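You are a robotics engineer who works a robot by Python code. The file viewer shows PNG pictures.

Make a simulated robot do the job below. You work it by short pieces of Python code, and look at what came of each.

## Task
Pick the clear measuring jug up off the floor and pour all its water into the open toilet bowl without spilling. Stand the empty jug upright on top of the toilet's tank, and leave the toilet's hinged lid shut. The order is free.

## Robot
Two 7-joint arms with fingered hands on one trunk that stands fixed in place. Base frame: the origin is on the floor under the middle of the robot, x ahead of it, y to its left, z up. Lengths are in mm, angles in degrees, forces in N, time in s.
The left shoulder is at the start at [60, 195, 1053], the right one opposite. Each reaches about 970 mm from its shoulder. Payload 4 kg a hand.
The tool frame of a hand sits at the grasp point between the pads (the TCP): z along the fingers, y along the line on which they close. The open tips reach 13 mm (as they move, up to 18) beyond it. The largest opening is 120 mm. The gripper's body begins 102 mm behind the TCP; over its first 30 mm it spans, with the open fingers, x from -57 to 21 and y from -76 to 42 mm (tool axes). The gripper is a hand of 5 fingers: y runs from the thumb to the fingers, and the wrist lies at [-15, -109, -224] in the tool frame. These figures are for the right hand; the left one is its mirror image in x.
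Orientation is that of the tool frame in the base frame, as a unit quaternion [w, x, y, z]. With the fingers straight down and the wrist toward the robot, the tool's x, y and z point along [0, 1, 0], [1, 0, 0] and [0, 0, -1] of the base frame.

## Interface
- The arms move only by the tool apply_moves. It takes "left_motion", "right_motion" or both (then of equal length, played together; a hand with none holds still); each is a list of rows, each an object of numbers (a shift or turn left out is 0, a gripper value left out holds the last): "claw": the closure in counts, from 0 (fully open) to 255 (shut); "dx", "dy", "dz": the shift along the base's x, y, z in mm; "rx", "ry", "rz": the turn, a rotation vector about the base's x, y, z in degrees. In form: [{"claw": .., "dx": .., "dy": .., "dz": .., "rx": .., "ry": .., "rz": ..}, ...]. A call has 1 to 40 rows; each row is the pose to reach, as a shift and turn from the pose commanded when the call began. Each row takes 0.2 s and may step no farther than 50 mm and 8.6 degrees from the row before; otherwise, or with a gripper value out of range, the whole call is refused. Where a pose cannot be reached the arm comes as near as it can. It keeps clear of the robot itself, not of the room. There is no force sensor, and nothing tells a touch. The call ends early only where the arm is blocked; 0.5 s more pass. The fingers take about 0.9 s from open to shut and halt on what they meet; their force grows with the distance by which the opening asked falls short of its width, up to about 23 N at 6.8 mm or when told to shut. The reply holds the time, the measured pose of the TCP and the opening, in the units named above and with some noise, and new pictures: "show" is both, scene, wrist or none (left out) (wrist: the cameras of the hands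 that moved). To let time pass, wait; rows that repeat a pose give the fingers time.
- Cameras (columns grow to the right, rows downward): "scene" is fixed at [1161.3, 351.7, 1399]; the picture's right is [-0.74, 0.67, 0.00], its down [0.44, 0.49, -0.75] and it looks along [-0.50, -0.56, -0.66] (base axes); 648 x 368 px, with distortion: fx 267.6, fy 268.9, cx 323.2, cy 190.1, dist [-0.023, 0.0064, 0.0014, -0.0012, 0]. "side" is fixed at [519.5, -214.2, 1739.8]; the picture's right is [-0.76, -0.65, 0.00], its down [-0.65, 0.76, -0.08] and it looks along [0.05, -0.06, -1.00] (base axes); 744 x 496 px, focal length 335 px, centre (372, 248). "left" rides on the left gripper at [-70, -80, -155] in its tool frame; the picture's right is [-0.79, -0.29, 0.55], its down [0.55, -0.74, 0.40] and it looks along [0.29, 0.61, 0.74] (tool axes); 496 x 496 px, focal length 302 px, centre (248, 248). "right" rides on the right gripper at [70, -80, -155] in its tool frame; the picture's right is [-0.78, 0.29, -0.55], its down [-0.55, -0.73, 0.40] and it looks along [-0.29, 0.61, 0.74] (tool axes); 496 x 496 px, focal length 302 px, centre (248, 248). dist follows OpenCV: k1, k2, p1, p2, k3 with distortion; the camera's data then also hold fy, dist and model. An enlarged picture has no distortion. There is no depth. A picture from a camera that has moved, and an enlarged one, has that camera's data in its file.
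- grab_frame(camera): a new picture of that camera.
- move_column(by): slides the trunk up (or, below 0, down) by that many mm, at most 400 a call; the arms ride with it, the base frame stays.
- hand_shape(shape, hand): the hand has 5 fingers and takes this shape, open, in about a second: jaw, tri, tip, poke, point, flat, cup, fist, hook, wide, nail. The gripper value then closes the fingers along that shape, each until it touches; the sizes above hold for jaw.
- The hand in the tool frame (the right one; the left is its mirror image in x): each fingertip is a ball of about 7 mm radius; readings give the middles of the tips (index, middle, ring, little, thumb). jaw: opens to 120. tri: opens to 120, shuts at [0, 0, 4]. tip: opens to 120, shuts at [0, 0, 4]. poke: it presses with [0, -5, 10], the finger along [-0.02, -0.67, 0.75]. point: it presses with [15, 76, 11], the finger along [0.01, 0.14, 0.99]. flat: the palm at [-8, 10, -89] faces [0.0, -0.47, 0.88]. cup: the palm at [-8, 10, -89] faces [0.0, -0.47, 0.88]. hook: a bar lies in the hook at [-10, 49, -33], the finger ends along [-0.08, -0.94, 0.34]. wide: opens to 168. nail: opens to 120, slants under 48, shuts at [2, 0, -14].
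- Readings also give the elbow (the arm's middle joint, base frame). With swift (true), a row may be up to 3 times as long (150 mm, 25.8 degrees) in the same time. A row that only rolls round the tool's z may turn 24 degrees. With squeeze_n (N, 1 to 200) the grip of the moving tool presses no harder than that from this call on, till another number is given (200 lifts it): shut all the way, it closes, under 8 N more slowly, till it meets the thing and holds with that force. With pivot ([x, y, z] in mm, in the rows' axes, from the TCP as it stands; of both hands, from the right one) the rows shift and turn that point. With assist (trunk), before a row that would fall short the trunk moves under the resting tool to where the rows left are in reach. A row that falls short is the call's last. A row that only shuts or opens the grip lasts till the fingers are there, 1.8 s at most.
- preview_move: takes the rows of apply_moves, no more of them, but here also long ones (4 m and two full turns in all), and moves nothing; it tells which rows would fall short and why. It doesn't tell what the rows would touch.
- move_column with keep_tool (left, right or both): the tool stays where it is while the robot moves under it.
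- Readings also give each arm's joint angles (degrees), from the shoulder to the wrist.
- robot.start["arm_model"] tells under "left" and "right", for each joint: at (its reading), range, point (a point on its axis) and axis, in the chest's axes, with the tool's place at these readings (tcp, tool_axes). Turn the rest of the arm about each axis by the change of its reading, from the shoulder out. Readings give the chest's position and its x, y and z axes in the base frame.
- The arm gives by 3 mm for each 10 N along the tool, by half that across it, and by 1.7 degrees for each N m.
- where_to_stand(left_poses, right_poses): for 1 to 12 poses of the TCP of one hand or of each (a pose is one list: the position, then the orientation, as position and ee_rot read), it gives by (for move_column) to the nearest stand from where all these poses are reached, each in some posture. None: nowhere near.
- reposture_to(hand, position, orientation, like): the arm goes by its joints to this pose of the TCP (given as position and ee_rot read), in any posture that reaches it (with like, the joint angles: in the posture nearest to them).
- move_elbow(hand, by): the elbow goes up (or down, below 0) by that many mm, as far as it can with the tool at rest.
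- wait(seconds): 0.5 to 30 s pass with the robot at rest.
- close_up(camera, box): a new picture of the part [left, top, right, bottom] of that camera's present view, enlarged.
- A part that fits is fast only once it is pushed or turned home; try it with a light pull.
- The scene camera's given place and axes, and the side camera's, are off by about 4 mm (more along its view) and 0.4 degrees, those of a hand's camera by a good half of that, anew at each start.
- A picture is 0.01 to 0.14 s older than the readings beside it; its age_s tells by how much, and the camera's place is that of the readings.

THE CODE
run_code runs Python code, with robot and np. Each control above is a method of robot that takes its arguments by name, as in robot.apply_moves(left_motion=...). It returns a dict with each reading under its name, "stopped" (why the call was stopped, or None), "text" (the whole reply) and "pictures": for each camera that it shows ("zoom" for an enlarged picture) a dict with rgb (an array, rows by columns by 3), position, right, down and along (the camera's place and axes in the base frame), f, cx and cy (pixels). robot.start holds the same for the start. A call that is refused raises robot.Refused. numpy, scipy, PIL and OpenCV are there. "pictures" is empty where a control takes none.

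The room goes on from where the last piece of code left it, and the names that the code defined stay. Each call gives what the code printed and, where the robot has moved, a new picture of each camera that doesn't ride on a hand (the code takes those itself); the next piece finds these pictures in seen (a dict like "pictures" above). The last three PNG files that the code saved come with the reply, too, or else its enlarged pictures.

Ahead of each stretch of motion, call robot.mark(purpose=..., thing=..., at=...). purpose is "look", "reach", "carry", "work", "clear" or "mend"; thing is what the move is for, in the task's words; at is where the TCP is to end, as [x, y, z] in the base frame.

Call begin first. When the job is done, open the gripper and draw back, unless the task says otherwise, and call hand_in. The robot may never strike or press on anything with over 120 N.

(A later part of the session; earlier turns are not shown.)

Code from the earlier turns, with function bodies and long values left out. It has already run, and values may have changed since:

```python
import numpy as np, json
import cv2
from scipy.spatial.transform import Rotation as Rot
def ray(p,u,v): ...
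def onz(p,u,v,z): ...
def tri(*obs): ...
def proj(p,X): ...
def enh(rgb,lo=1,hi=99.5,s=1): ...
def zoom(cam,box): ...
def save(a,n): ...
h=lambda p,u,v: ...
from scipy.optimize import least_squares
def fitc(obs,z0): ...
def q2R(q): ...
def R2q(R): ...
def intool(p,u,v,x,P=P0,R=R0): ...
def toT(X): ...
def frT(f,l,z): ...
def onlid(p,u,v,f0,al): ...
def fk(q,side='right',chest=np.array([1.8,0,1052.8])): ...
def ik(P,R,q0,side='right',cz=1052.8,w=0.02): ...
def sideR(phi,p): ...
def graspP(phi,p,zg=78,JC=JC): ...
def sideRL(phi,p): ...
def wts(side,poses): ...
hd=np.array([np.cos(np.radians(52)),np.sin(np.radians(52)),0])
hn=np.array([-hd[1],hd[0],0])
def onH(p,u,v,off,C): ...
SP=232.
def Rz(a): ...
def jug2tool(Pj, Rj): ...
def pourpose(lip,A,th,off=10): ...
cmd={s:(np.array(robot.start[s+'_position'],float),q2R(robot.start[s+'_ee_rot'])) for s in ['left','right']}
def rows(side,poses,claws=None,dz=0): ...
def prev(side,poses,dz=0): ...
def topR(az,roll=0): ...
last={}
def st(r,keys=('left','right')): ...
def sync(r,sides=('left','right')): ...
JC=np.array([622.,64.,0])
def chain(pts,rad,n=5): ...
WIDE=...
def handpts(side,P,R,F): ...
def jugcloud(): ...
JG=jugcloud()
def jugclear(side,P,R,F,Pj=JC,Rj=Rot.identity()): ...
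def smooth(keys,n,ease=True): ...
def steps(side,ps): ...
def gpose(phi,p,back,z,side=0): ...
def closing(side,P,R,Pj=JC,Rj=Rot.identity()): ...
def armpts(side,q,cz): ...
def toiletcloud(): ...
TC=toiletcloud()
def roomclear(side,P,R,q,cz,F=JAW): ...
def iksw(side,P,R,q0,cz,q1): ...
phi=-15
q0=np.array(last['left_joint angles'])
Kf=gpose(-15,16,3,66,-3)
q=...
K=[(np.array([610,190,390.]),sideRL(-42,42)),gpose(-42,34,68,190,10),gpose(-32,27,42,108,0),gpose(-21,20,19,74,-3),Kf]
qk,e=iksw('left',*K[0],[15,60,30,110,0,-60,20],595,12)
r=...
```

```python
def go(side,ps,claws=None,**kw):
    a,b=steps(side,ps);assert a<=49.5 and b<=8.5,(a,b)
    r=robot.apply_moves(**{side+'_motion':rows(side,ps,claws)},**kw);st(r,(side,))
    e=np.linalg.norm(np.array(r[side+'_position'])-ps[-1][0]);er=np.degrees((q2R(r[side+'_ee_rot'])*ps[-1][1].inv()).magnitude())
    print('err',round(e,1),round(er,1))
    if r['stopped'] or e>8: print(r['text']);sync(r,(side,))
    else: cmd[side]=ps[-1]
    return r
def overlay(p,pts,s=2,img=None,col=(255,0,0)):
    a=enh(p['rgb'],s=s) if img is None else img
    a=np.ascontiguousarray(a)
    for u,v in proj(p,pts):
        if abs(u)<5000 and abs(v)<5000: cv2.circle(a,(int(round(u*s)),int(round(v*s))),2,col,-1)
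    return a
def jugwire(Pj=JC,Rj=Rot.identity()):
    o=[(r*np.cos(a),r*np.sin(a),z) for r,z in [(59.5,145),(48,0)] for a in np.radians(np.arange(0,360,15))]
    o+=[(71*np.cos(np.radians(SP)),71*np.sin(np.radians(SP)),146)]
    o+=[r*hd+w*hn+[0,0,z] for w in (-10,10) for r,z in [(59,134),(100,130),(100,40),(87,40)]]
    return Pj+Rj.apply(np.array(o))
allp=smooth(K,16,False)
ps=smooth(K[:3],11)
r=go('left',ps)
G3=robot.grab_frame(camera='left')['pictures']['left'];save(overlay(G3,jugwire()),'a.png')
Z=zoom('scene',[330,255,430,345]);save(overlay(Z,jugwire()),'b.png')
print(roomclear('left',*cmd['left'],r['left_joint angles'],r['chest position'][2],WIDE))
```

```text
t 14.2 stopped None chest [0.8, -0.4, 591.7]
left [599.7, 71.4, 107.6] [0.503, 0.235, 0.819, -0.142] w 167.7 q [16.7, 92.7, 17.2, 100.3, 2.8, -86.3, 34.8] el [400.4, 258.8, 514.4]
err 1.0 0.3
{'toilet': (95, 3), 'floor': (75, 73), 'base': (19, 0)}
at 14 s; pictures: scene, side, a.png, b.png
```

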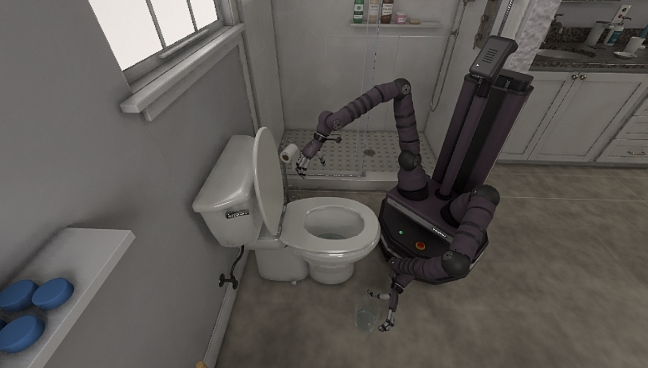

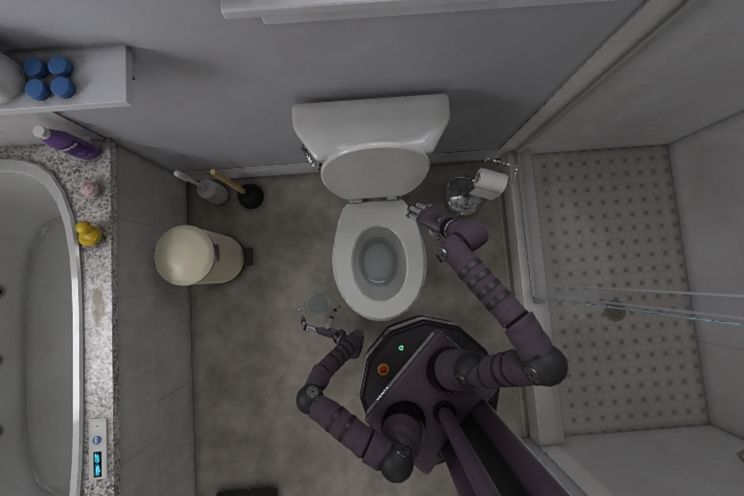

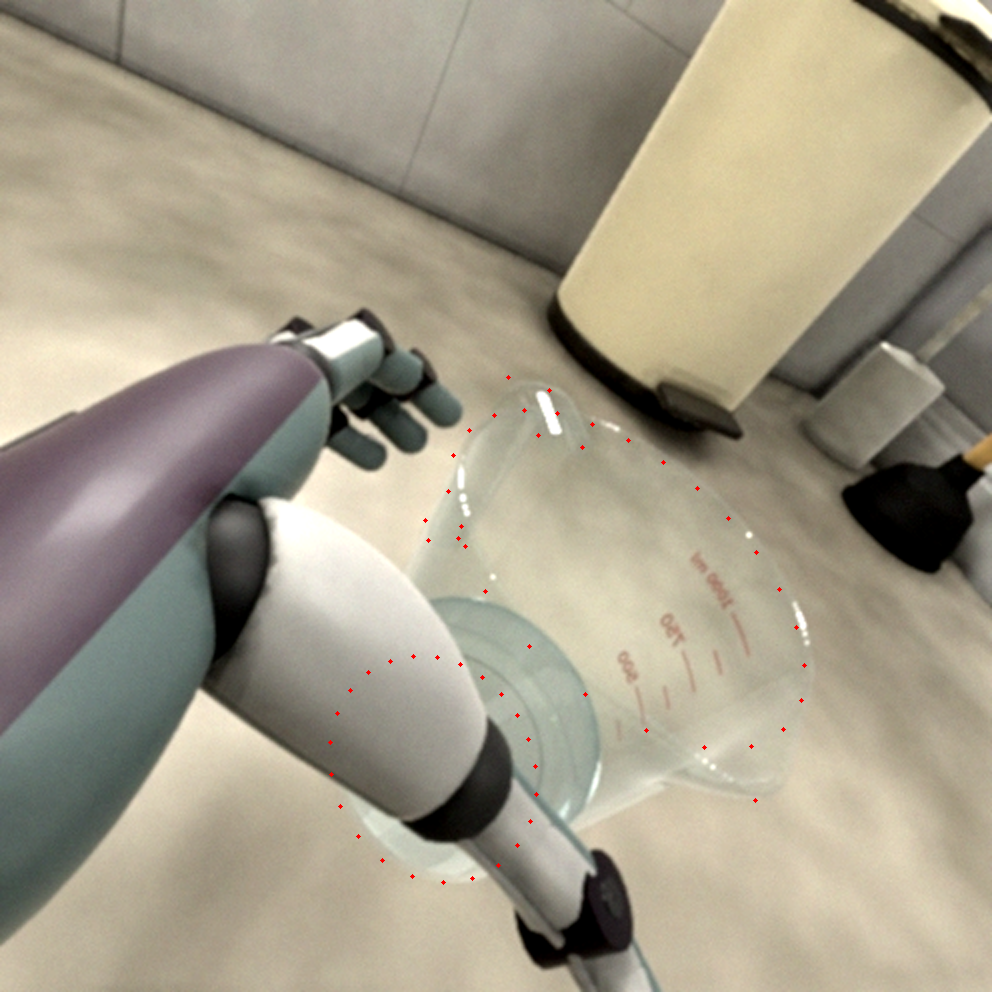

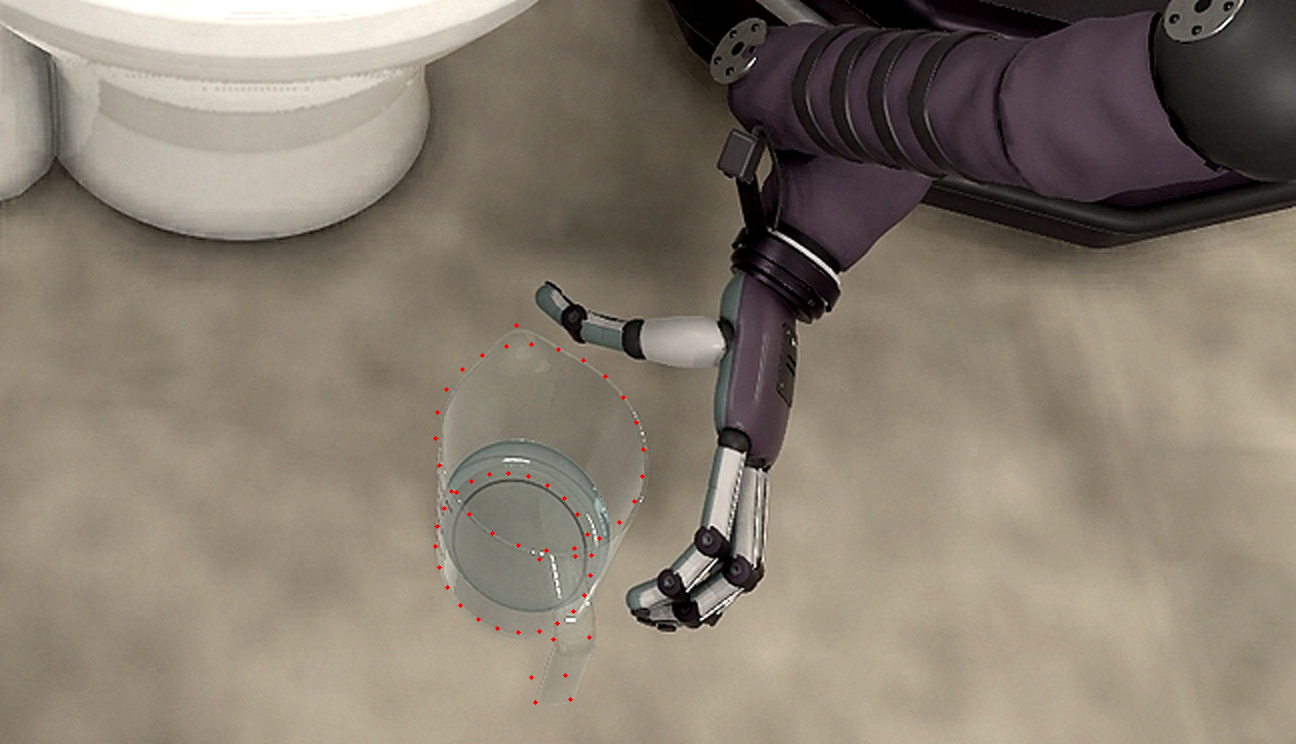

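```python
JC=np.array([623.5,64.,0])
Kf=gpose(-15,16,3,66,-3)
ps=smooth([cmd['left'],gpose(-21,20,19,74,-3),Kf],7)
print([round(jugclear('left',P,R,WIDE)[0]) for P,R in ps])
r=go('left',ps)
G4=robot.grab_frame(camera='left')['pictures']['left'];save(overlay(G4,jugwire()),'a.png')
Z=zoom('scene',[335,275,405,345]);save(enh(Z['rgb'],s=2),'b.png')
Z=zoom('side',[285,275,365,355]);save(enh(Z['rgb'],s=2),'c.png')
print(roomclear('left',*cmd['left'],r['left_joint angles'],r['chest position'][2],WIDE))
```

```text
[20, 19, 17, 15, 12, 10, 7]
t 16.1 stopped None chest [0.8, -0.6, 591.6]
left [637.6, 50.9, 67.3] [0.597, 0.103, 0.792, -0.078] w 167.7 q [14.6, 112.2, 25.9, 72.2, 2.5, -93.2, 38.3] el [365.0, 196.9, 418.9]
err 1.3 0.2
{'toilet': (67, 3), 'floor': (25, 73), 'base': (37, 0)}
at 16 s; pictures: scene, side, a.png, b.png, c.png
```

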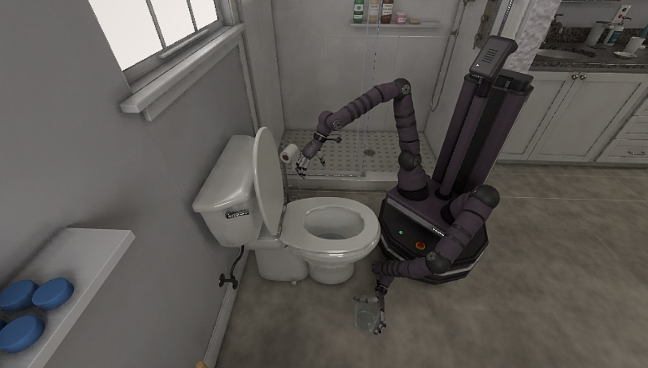

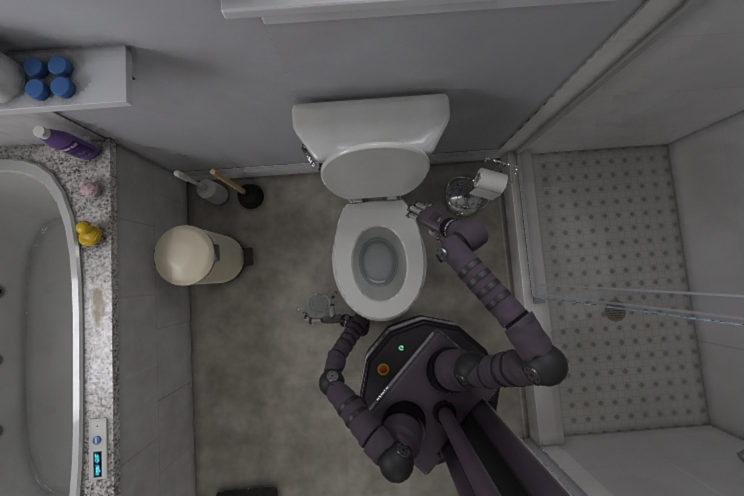

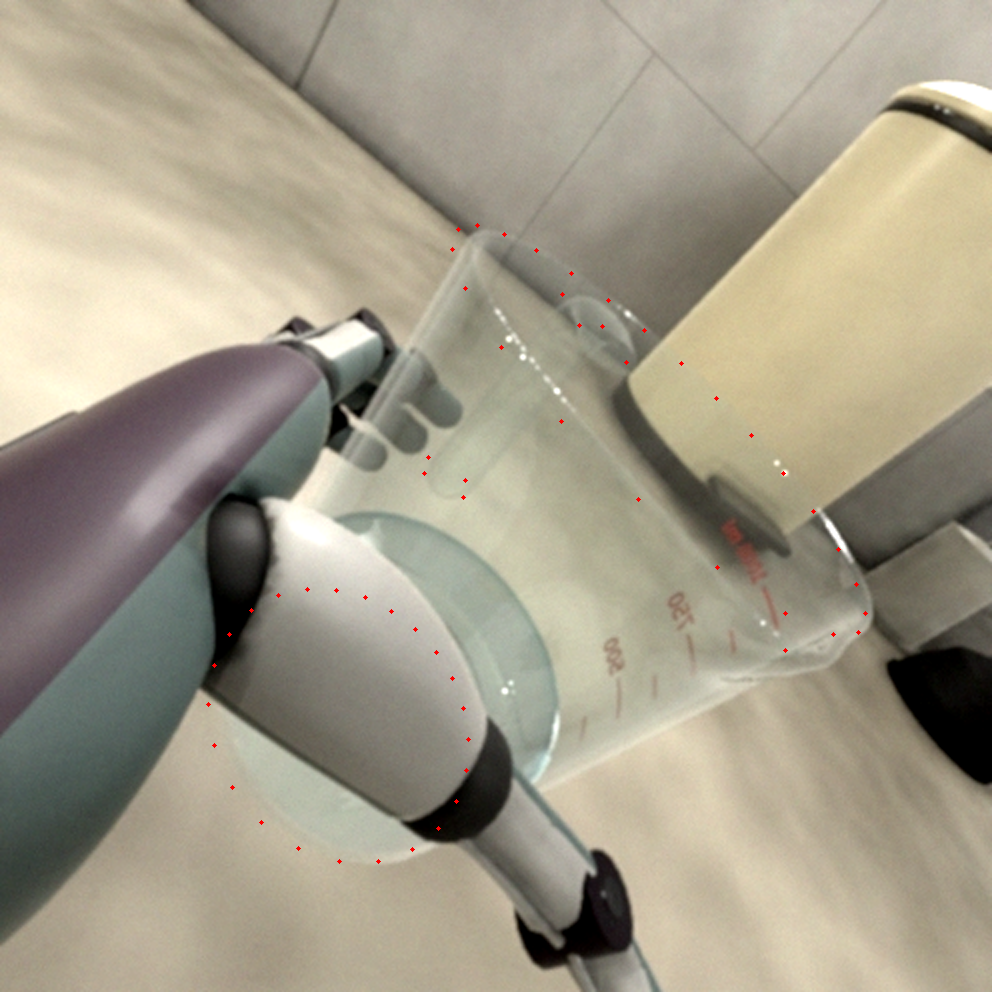

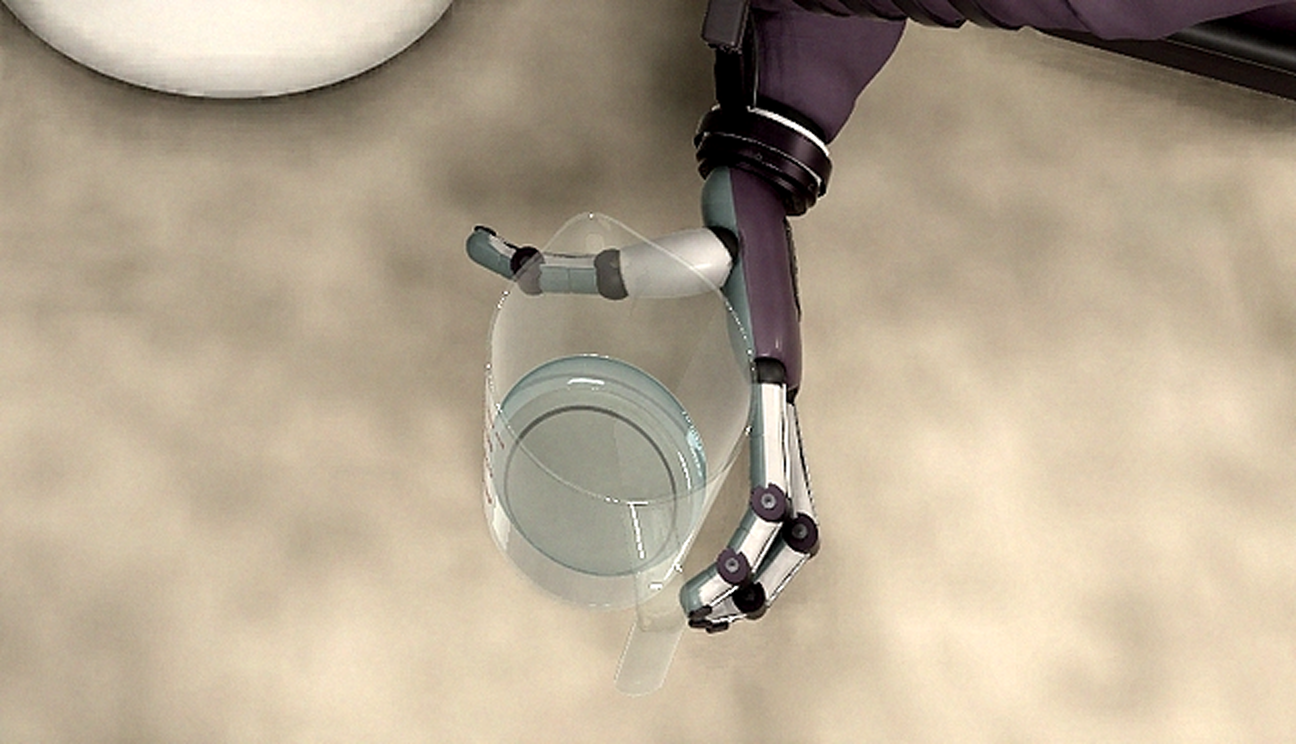

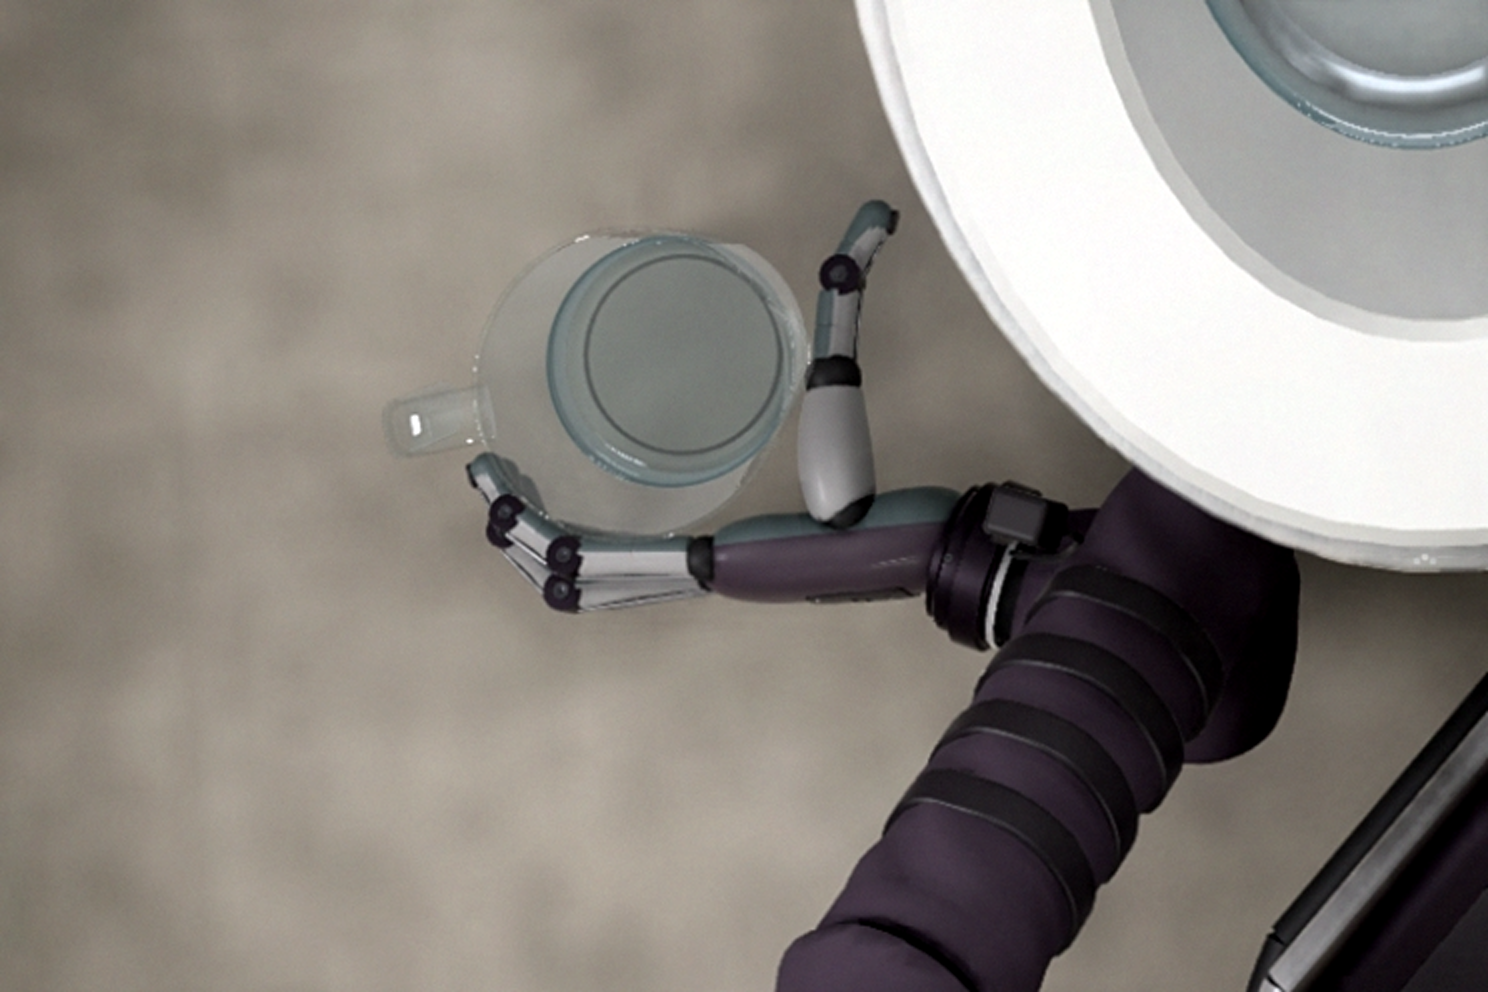

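```python
r=go('left',[cmd['left']],[255]);print(r['left_fingertips'])
G5=robot.grab_frame(camera='left')['pictures']['left'];save(overlay(G5,jugwire()),'a.png')
Z=zoom('scene',[335,275,405,345]);save(enh(Z['rgb'],s=2),'b.png')
Z=zoom('side',[285,275,365,355]);save(enh(Z['rgb'],s=2),'c.png')
```

```text
t 18.6 stopped None chest [0.8, -0.6, 591.6]
left [636.8, 50.4, 66.6] [0.598, 0.105, 0.791, -0.076] w 105.3 q [14.5, 112.4, 25.9, 71.8, 2.4, -93.2, 38.2] el [367.8, 197.9, 417.0]
err 1.1 0.4
[[-5.9, 64.1, 3.5], [12.1, 63.3, 4.6], [28.1, 62.2, 1.4], [43.1, 59.7, -15.6], [-3.6, -62.7, 3.1]]
at 19 s; pictures: scene, side, a.png, b.png, c.png
```

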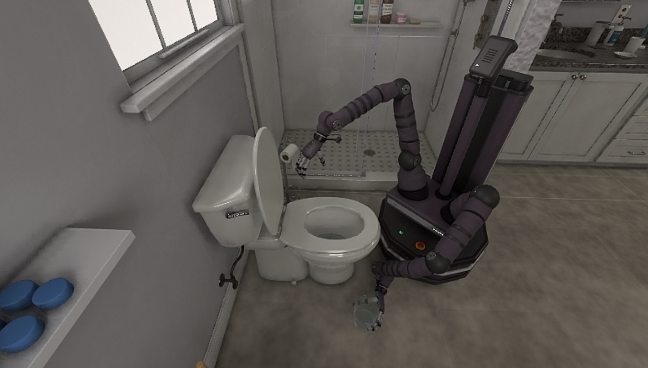

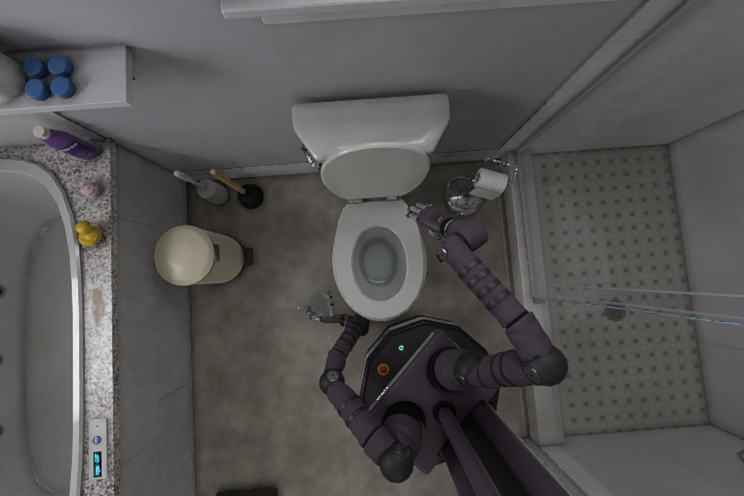

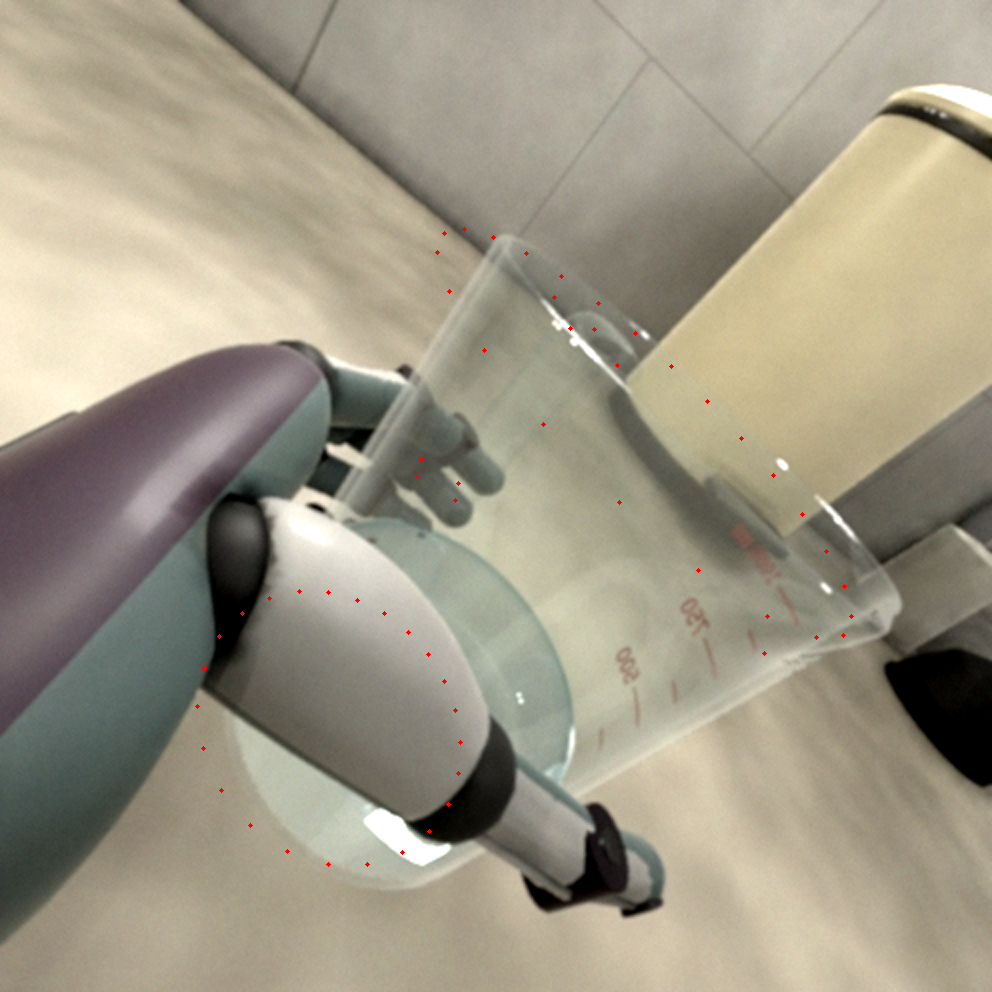

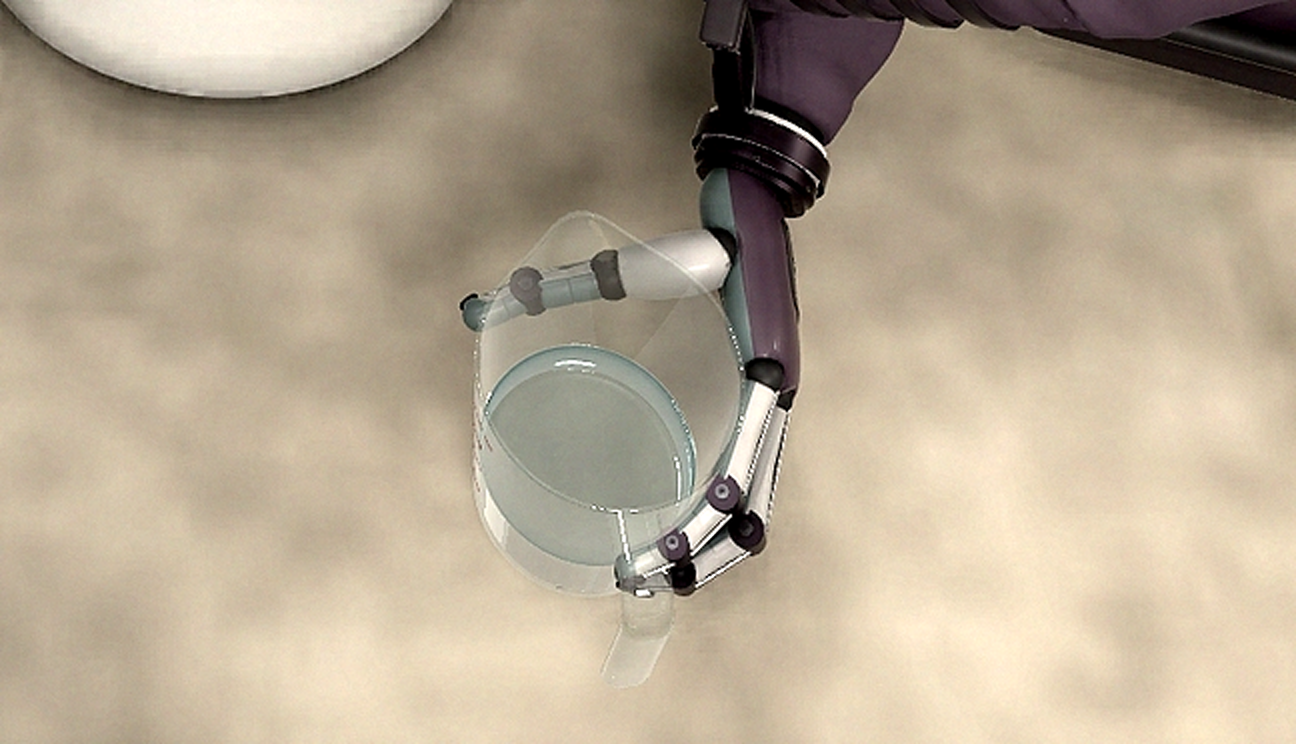

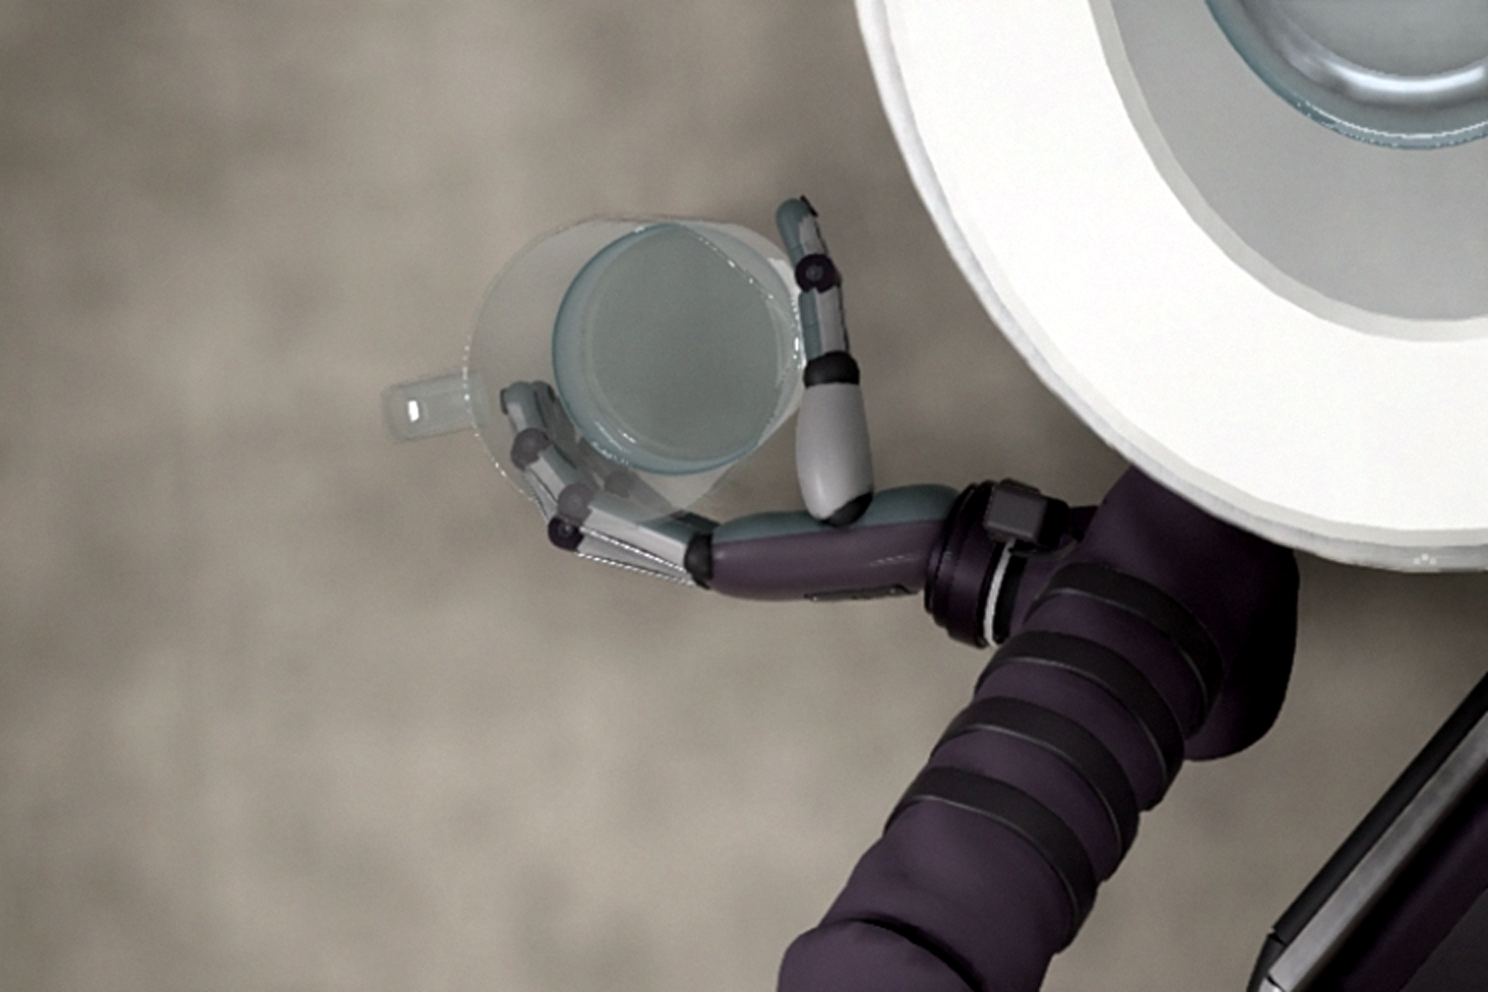

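```python
ZS=zoom('scene',[335,275,405,345]);ZD=Z
def rimmodel(n=360):
    a=np.arange(n)*360/n;da=np.abs((a-SP+180)%360-180);r=59.5+11.5*np.clip(1-da/36,0,1)**1.6
    return np.stack([r*np.cos(np.radians(a)),r*np.sin(np.radians(a)),np.full(n,145.)],1)
RIM=rimmodel(720);BASE=np.array([(47.5*np.cos(a),47.5*np.sin(a),1) for a in np.radians(np.arange(0,360,.5))])
def fitjug(curves,points,Pj,Rj):
    def f(x):
        R=Rot.from_rotvec(x[3:]/100)*Rj;P=Pj+x[:3];o=[]
        for p,M,uv in curves:
            W=P+R.apply(M);U=proj(p,W)
            for u,v in uv:
                d=np.hypot(U[:,0]-u/2,U[:,1]-v/2);k=d.argmin();t=U[(k+1)%len(U)]-U[k-1];t/=np.linalg.norm(t)+1e-9
                e=np.array([u/2,v/2])-U[k];o.append((e[0]*t[1]-e[1]*t[0])*((W[k]-p['position'])@p['along'])/p['f'])
        for p,m,(u,v) in points:
            W=P+R.apply(m);o+=list((proj(p,W)[0]-[u/2,v/2])*((W-p['position'])@p['along'])/p['f'])
        return np.r_[o,x*0.01]
    s=least_squares(f,np.zeros(6),diff_step=None,x_scale=1,loss='soft_l1',f_scale=2)
    return Pj+s.x[:3],Rot.from_rotvec(s.x[3:]/100)*Rj,np.std(s.fun)
SPT=np.array([71*np.cos(np.radians(SP)),71*np.sin(np.radians(SP)),145])
Pj,Rj,e=fitjug([(G5,RIM,[(505,236),(560,322),(610,372),(650,330),(783,463),(835,515),(900,600),(826,587)]),(G5,BASE,[(240,760),(280,835),(340,880),(400,887)]),
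 (ZS,RIM,[(580,211),(482,330),(490,420),(560,490),(625,510),(745,380),(715,290)]),(ZS,BASE,[(560,590)])],[(ZS,SPT,(580,211))],JC,Rot.identity())
print(Pj,Rj.as_rotvec(degrees=True),e)
save(overlay(G5,jugwire(Pj,Rj)),'a.png');save(overlay(ZS,jugwire(Pj,Rj)),'b.png')
def setgrip(side,Pj,Rj):
    global GP,GRr
    P,R=cmd[side];GP=Rj.inv().apply(P-Pj);GRr=Rj.inv()*R
setgrip('left',Pj,Rj)
def jug2tool(Pj,Rj): return Pj+Rj.apply(GP),Rj*GRr
def tool2jug(P,R):
    Rj=R*GRr.inv();return P-Rj.apply(GP),Rj
# tilt at which the water starts to run
g=np.mgrid[-60:60:2,-60:60:2,3:145:2].reshape(3,-1).T.astype(float);g=g[np.hypot(g[:,0],g[:,1])<46+11.5*g[:,2]/145]
for th in [55,60,65,70,75,80,85,90]:
    t=np.radians(th);hh=-g[:,0]*np.sin(t)+g[:,2]*np.cos(t);print(th,(hh<-58*np.sin(t)+145*np.cos(t)).sum()*8/1000,(hh<-69*np.sin(t)+145*np.cos(t)).sum()*8/1000,end=' | ')
print((g[:,2]<44).sum()*8/1000)
for A in [150,170,190,210]:
  for off in (5,15):
    q=np.array([-20,50,0,100,-10,-40,40.]);s=''
    for th in [0,30,60,75,90,112]:
        P,R=jug2tool(*pourpose(frT(262,0,560),A,th,off));q,e=ik(P,R,q,'left',592)
        if th>=60: s+=f" | {q[[0,4,5]].round()} e{e:.0f} {roomclear('left',P,R,q,592)['toilet']}"
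    print(A,off,s)
```

```text
[624.   54.3   6.3] [-4.6  1.9  0.3] 1.3627560085310766
55 481.416 359.128 | 60 368.576 249.168 | 65 264.552 155.328 | 70 173.512 79.008 | 75 95.36 25.112 | 80 34.416 0.488 | 85 0.28 0.0 | 90 0.0 0.0 | 302.024
150 5  | [-18. -59. -82.] e0 (-18, 2) | [-19. -65. -90.] e0 (-24, 3) | [-21. -71. -99.] e0 (-27, 3) | [ -24.  -89. -106.] e4 (-17, 3)
150 15  | [-17. -69. -76.] e0 (-8, 3) | [-18. -74. -85.] e0 (-12, 3) | [-20. -78. -93.] e0 (-9, 3) | [ -22.  -84. -105.] e0 (3, 3)
170 5  | [-31. -29. -93.] e0 (-15, 0) | [ -31.  -35. -101.] e0 (-17, 2) | [ -32.  -40. -109.] e0 (-18, 3) | [ -29.  -59. -115.] e0 (-8, 3)
170 15  | [-25. -41. -83.] e0 (10, 0) | [-26. -47. -91.] e0 (6, 3) | [-27. -54. -98.] e0 (6, 3) | [ -29.  -62. -108.] e0 (16, 3)
190 5  | [ -43.   -1. -100.] e0 (-15, 0) | [ -45.   -6. -108.] e0 (-13, 1) | [ -47.  -11. -115.] e0 (-12, 2) | [ -31.  -50. -115.] e0 (4, 3)
190 15  | [-39. -11. -92.] e0 (9, 0) | [-41. -17. -99.] e0 (12, 3) | [ -44.  -22. -106.] e0 (12, 3) | [ -48.  -30. -115.] e0 (21, 3)
210 5  | [ -50.   21. -105.] e0 (-17, 0) | [ -53.   16. -111.] e0 (-13, 0) | [ -57.   12. -115.] e0 (-6, 2) | [ -70.   29. -115.] e0 (-9, 3)
210 15  | [-49.  14. -97.] e0 (8, 0) | [ -52.    9. -103.] e0 (15, 0) | [ -56.    3. -107.] e0 (18, 3) | [ -61.   -4. -113.] e0 (24, 3)
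at 19 s; pictures: a.png, b.png
```

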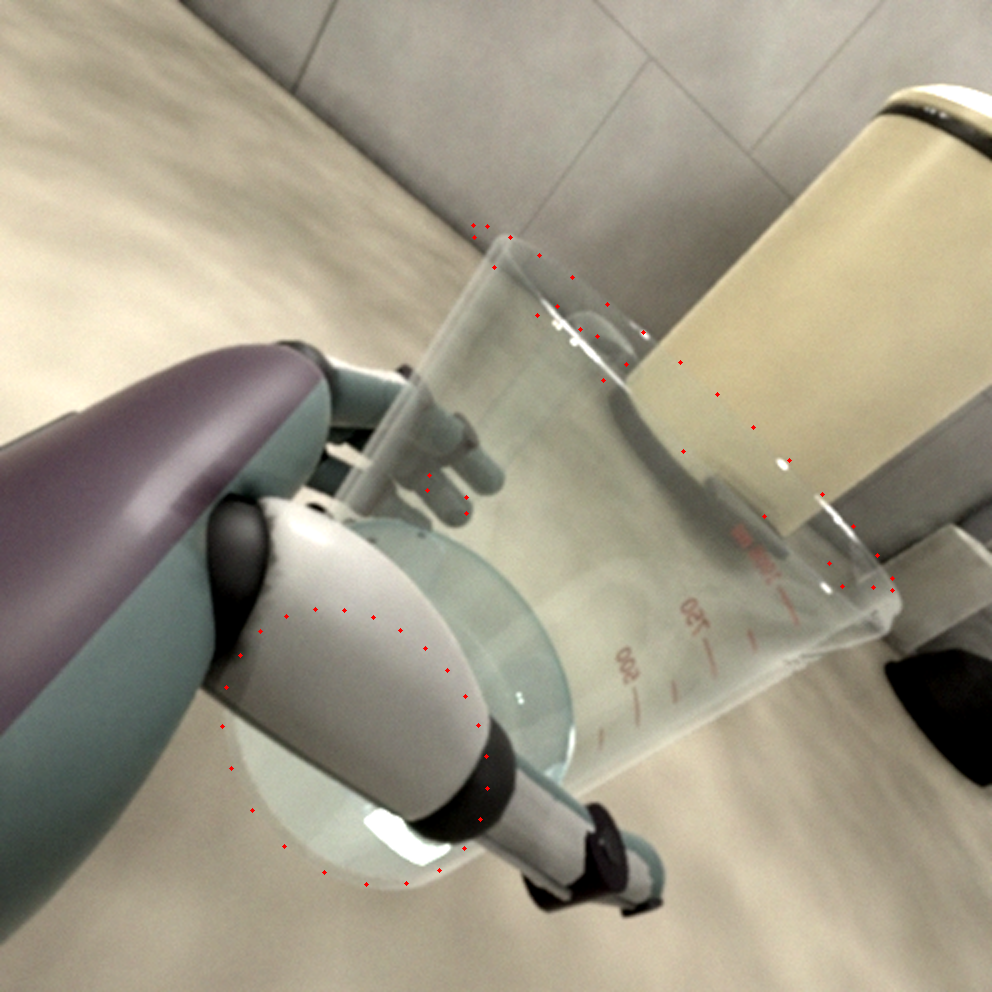

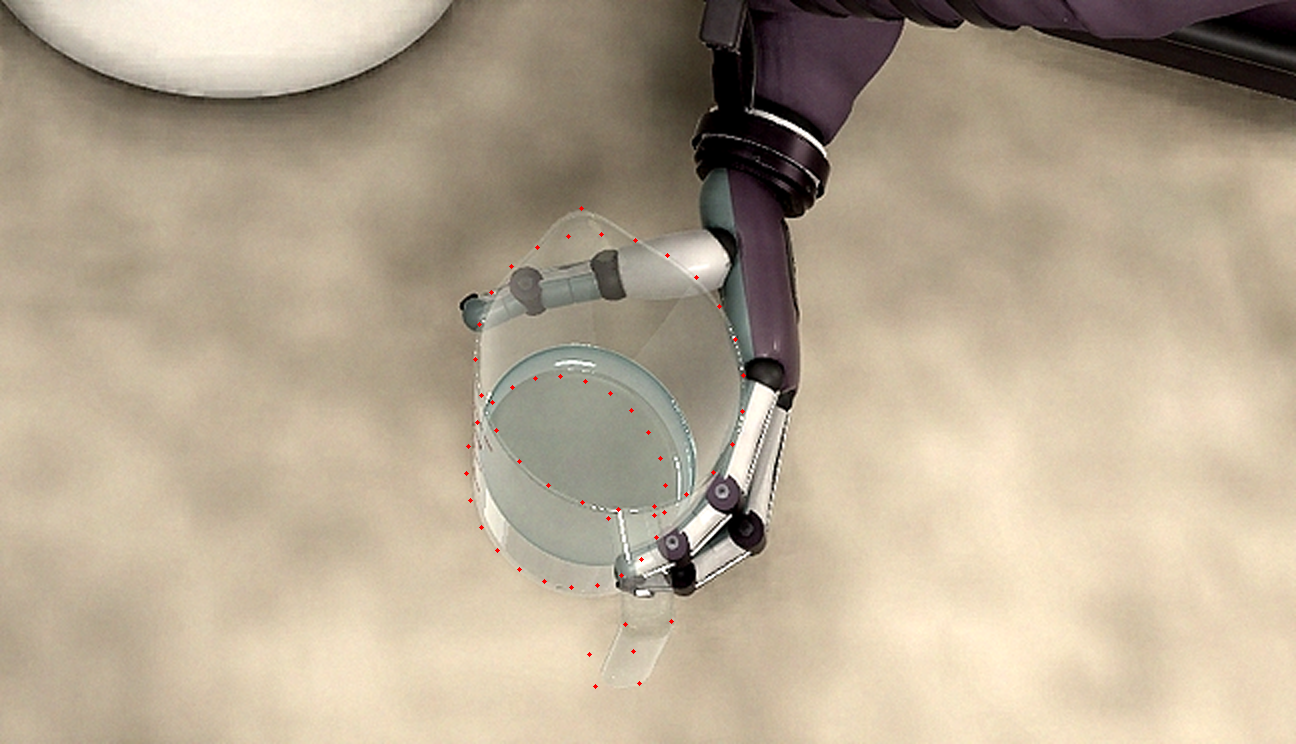

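```python
res=[]
for A in [140,160,180,200,220,240]:
  for off in (15,25):
    for (f_,l_) in [(262,0),(275,20)]:
      q=np.array([-20,50,0,100,-10,-40,40.]);cs=[];em=0;j6=0
      for th in [0,30,58,72,88,106]:
        P,R=jug2tool(*pourpose(frT(f_,l_,540),A,th,off));q,e=ik(P,R,q,'left',592)
        if th>=58: cs.append(roomclear('left',P,R,q,592)['toilet'][0]);em=max(em,e);j6=min(j6,q[5])
      print(A,off,(f_,l_),cs,round(em),round(j6),q.round())
```

```text
140 15 (262, 0) [-41, -40, -40, -24] 13 -104 [ -24.  103.   24.   22.  -90. -104.   49.]
140 15 (275, 20) [-41, -40, -38, -25] 8 -106 [ -22.  102.   23.   22.  -90. -106.   51.]
140 25 (262, 0) [-29, -25, -18, -4] 5 -102 [ -25.  100.   15.   22.  -89. -102.   48.]
140 25 (275, 20) [-28, -25, -17, -4] 0 -107 [ -25.   98.    4.   24.  -79. -107.   48.]
160 15 (262, 0) [-15, -20, -20, -13] 0 -102 [ -21.   83.   10.   61.  -75. -102.   19.]
160 15 (275, 20) [-16, -21, -20, -13] 0 -103 [ -19.   81.   10.   64.  -78. -103.   18.]
160 25 (262, 0) [-1, 0, 4, 13] 0 -94 [-20.  77.  10.  67. -81. -94.  16.]
160 25 (275, 20) [-1, -1, 4, 13] 0 -96 [-18.  75.  10.  70. -82. -96.  15.]
180 15 (262, 0) [-11, -10, -10, -4] 0 -111 [ -37.   74.  -14.   81.  -43. -111.    5.]
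180 15 (275, 20) [-11, -9, -10, -4] 0 -113 [ -35.   72.  -13.   83.  -47. -113.    5.]
180 25 (262, 0) [16, 18, 20, 28] 0 -98 [-32.  67.  -5.  87. -54. -98.  -1.]
180 25 (275, 20) [17, 18, 20, 28] 0 -98 [-28.  65.  -4.  90. -58. -98.  -2.]
200 15 (262, 0) [-11, -7, -6, -2] 0 -115 [ -54.   75.  -30.   92.  -12. -115.    2.]
200 15 (275, 20) [-11, -6, -7, 4] 0 -115 [ -46.   70.  -22.   96.  -24. -115.   -5.]
200 25 (262, 0) [15, 23, 26, 31] 0 -104 [ -51.   67.  -24.   99.  -22. -104.   -5.]
200 25 (275, 20) [15, 23, 26, 32] 0 -105 [ -49.   65.  -24.  101.  -25. -105.   -6.]
220 15 (262, 0) [-12, -8, 2, 5] 0 -111 [ -63.   75.  -32.   99.    9. -111.   -6.]
220 15 (275, 20) [-12, -8, 0, 4] 0 -113 [ -62.   74.  -34.  102.    9. -113.   -4.]
220 25 (262, 0) [14, 22, 34, 38] 0 -101 [ -63.   68.  -29.  105.    4. -101.  -12.]
220 25 (275, 20) [14, 22, 33, 37] 0 -103 [ -62.   67.  -30.  107.    3. -103.  -11.]
240 15 (262, 0) [-14, -9, 3, 20] 0 -110 [ -67.   72.  -26.  102.   24. -109.  -23.]
240 15 (275, 20) [-14, -9, 3, 17] 0 -111 [ -67.   71.  -28.  105.   24. -110.  -20.]
240 25 (262, 0) [12, 20, 33, 52] 0 -101 [-67.  65. -23. 106.  23. -99. -29.]
240 25 (275, 20) [13, 20, 34, 53] 0 -101 [ -66.   65.  -25.  108.   22. -100.  -26.]
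at 19 s; pictures: none, as the robot has not moved
```

```python
A,OFF=197,22
LIP=frT(250,25,558)
def up(x,y,z,yaw): return jug2tool(np.array([x,y,z],float),Rz(yaw))
KL=[cmd['left'],up(630,78,80,-6),up(636,112,220,-22),up(628,100,400,-38),up(605,-10,490,-50),jug2tool(*pourpose(LIP+[15,35,75],A,18,OFF)),jug2tool(*pourpose(LIP+[0,0,15],A,45,OFF))]
q=np.array(r['left_joint angles'])
for P,R in smooth(KL,24,False):
    q,e=ik(P,R,q,'left',592);Pj_,Rj_=tool2jug(P,R)
    print(P.round(),q.round(),round(e),roomclear('left',P,R,q,592),round(TC.query(Pj_+Rj_.apply(JG[::7]))[0].min()))
pv=smooth(KL,24,False)+[jug2tool(*pourpose(LIP,A,th,OFF)) for th in range(52,113,6)]
print(prev('left',pv)['text'])
robot.mark(purpose='carry',thing='clear measuring jug',at=[float(v) for v in KL[-1][0]])
r=go('left',smooth(KL[:2],6));print(r['left_fingertips'])
G6=robot.grab_frame(camera='left')['pictures']['left'];save(overlay(G6,jugwire(*tool2jug(*cmd['left']))),'a.png')
```

```text
[639.  60. 103.] [ 15. 106.  23.  81.   3. -96.  37.] 0 {'toilet': (66, 3), 'floor': (63, 73), 'base': (36, 0)} 152
[641.  69. 140.] [ 15.  99.  22.  90.   2. -97.  37.] 0 {'toilet': (65, 3), 'floor': (103, 73), 'base': (38, 0)} 142
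[642.  79. 178.] [ 15.  92.  20.  98.   1. -97.  37.] 0 {'toilet': (67, 3), 'floor': (141, 73), 'base': (42, 0)} 135
[643.  90. 215.] [ 15.  84.  18. 106.  -0. -94.  38.] 0 {'toilet': (75, 3), 'floor': (179, 73), 'base': (51, 0)} 132
[644.  98. 252.] [ 16.  76.  17. 113.  -2. -90.  39.] 0 {'toilet': (95, 3), 'floor': (215, 73), 'base': (62, 0)} 139
[644. 100. 290.] [ 16.  69.  17. 118.  -3. -86.  40.] 0 {'toilet': (114, 3), 'floor': (252, 73), 'base': (82, 0)} 144
[643.  99. 330.] [ 16.  62.  18. 123.  -4. -82.  41.] 0 {'toilet': (122, 93), 'floor': (292, 73), 'base': (110, 0)} 145
[640.  97. 371.] [ 15.  54.  19. 127.  -4. -77.  41.] 0 {'toilet': (121, 93), 'floor': (333, 73), 'base': (142, 0)} 145
[637.  93. 411.] [ 15.  47.  20. 130.  -4. -72.  42.] 0 {'toilet': (119, 93), 'floor': (373, 73), 'base': (175, 0)} 144
[634.  89. 446.] [ 15.  41.  20. 132.  -5. -67.  44.] 0 {'toilet': (118, 93), 'floor': (408, 73), 'base': (206, 0)} 142
[629.  80. 476.] [ 14.  36.  22. 133.  -6. -61.  46.] 0 {'toilet': (122, 93), 'floor': (439, 73), 'base': (234, 0)} 135
[621.  55. 506.] [ 12.  31.  23. 134.  -4. -57.  46.] 0 {'toilet': (119, 93), 'floor': (468, 73), 'base': (258, 0)} 115
[612.  20. 532.] [  9.  29.  26. 134.  -1. -53.  46.] 0 {'toilet': (120, 93), 'floor': (494, 73), 'base': (276, 0)} 96
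[606. -17. 548.] [  6.  29.  27. 133.   1. -51.  44.] 0 {'toilet': (124, 93), 'floor': (510, 73), 'base': (288, 0)} 86
[609. -53. 554.] [  2.  31.  28. 130.   3. -50.  42.] 0 {'toilet': (127, 93), 'floor': (518, 73), 'base': (291, 0)} 82
[617. -96. 559.] [ -2.  35.  28. 125.   5. -50.  38.] 0 {'toilet': (130, 93), 'floor': (525, 73), 'base': (294, 0)} 86
[ 629. -142.  563.] [ -7.  40.  28. 119.   7. -50.  34.] 0 {'toilet': (131, 93), 'floor': (532, 73), 'base': (296, 0)} 88
[ 641. -184.  566.] [-11.  44.  27. 113.   8. -51.  30.] 0 {'toilet': (123, 108), 'floor': (532, 0), 'base': (297, 0)} 89
[ 652. -218.  568.] [-14.  49.  26. 107.   7. -53.  27.] 0 {'toilet': (115, 0), 'floor': (525, 0), 'base': (297, 0)} 88
[ 656. -237.  569.] [-16.  52.  25. 105.   4. -56.  24.] 0 {'toilet': (103, 0), 'floor': (515, 0), 'base': (292, 0)} 86
[ 658. -248.  567.] [-18.  54.  24. 103.   0. -60.  22.] 0 {'toilet': (89, 0), 'floor': (501, 0), 'base': (283, 0)} 83
[ 659. -257.  564.] [-19.  57.  22. 102.  -4. -65.  19.] 0 {'toilet': (73, 0), 'floor': (485, 0), 'base': (272, 0)} 79
[ 660. -263.  560.] [-20.  59.  20. 101.  -8. -70.  16.] 0 {'toilet': (55, 0), 'floor': (466, 0), 'base': (261, 0)} 74
[ 660. -265.  554.] [-21.  62.  18. 100. -13. -74.  14.] 0 {'toilet': (36, 0), 'floor': (448, 0), 'base': (251, 0)} 69
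every row is in reach
left fingertips at the last pose, as now bent (base frame): [[585.0, -292.0, 702.0], [600.0, -284.0, 709.0], [610.0, -273.0, 715.0], [614.0, -250.0, 717.0], [643.0, -275.0, 590.0]]
t 20.4 stopped None chest [1.0, -0.5, 591.6]
left [641.3, 68.3, 140.5] [0.601, 0.173, 0.776, -0.079] w 108.3 q [14.4, 98.7, 21.5, 89.9, 2.5, -97.3, 36.8] el [397.3, 232.1, 485.7]
err 1.1 0.2
[[-4.6, 66.6, 2.7], [11.6, 63.4, 5.3], [27.9, 65.1, 0.6], [42.7, 61.4, -14.6], [0.2, -63.7, 2.0]]
at 20 s; pictures: scene, side, a.png
```

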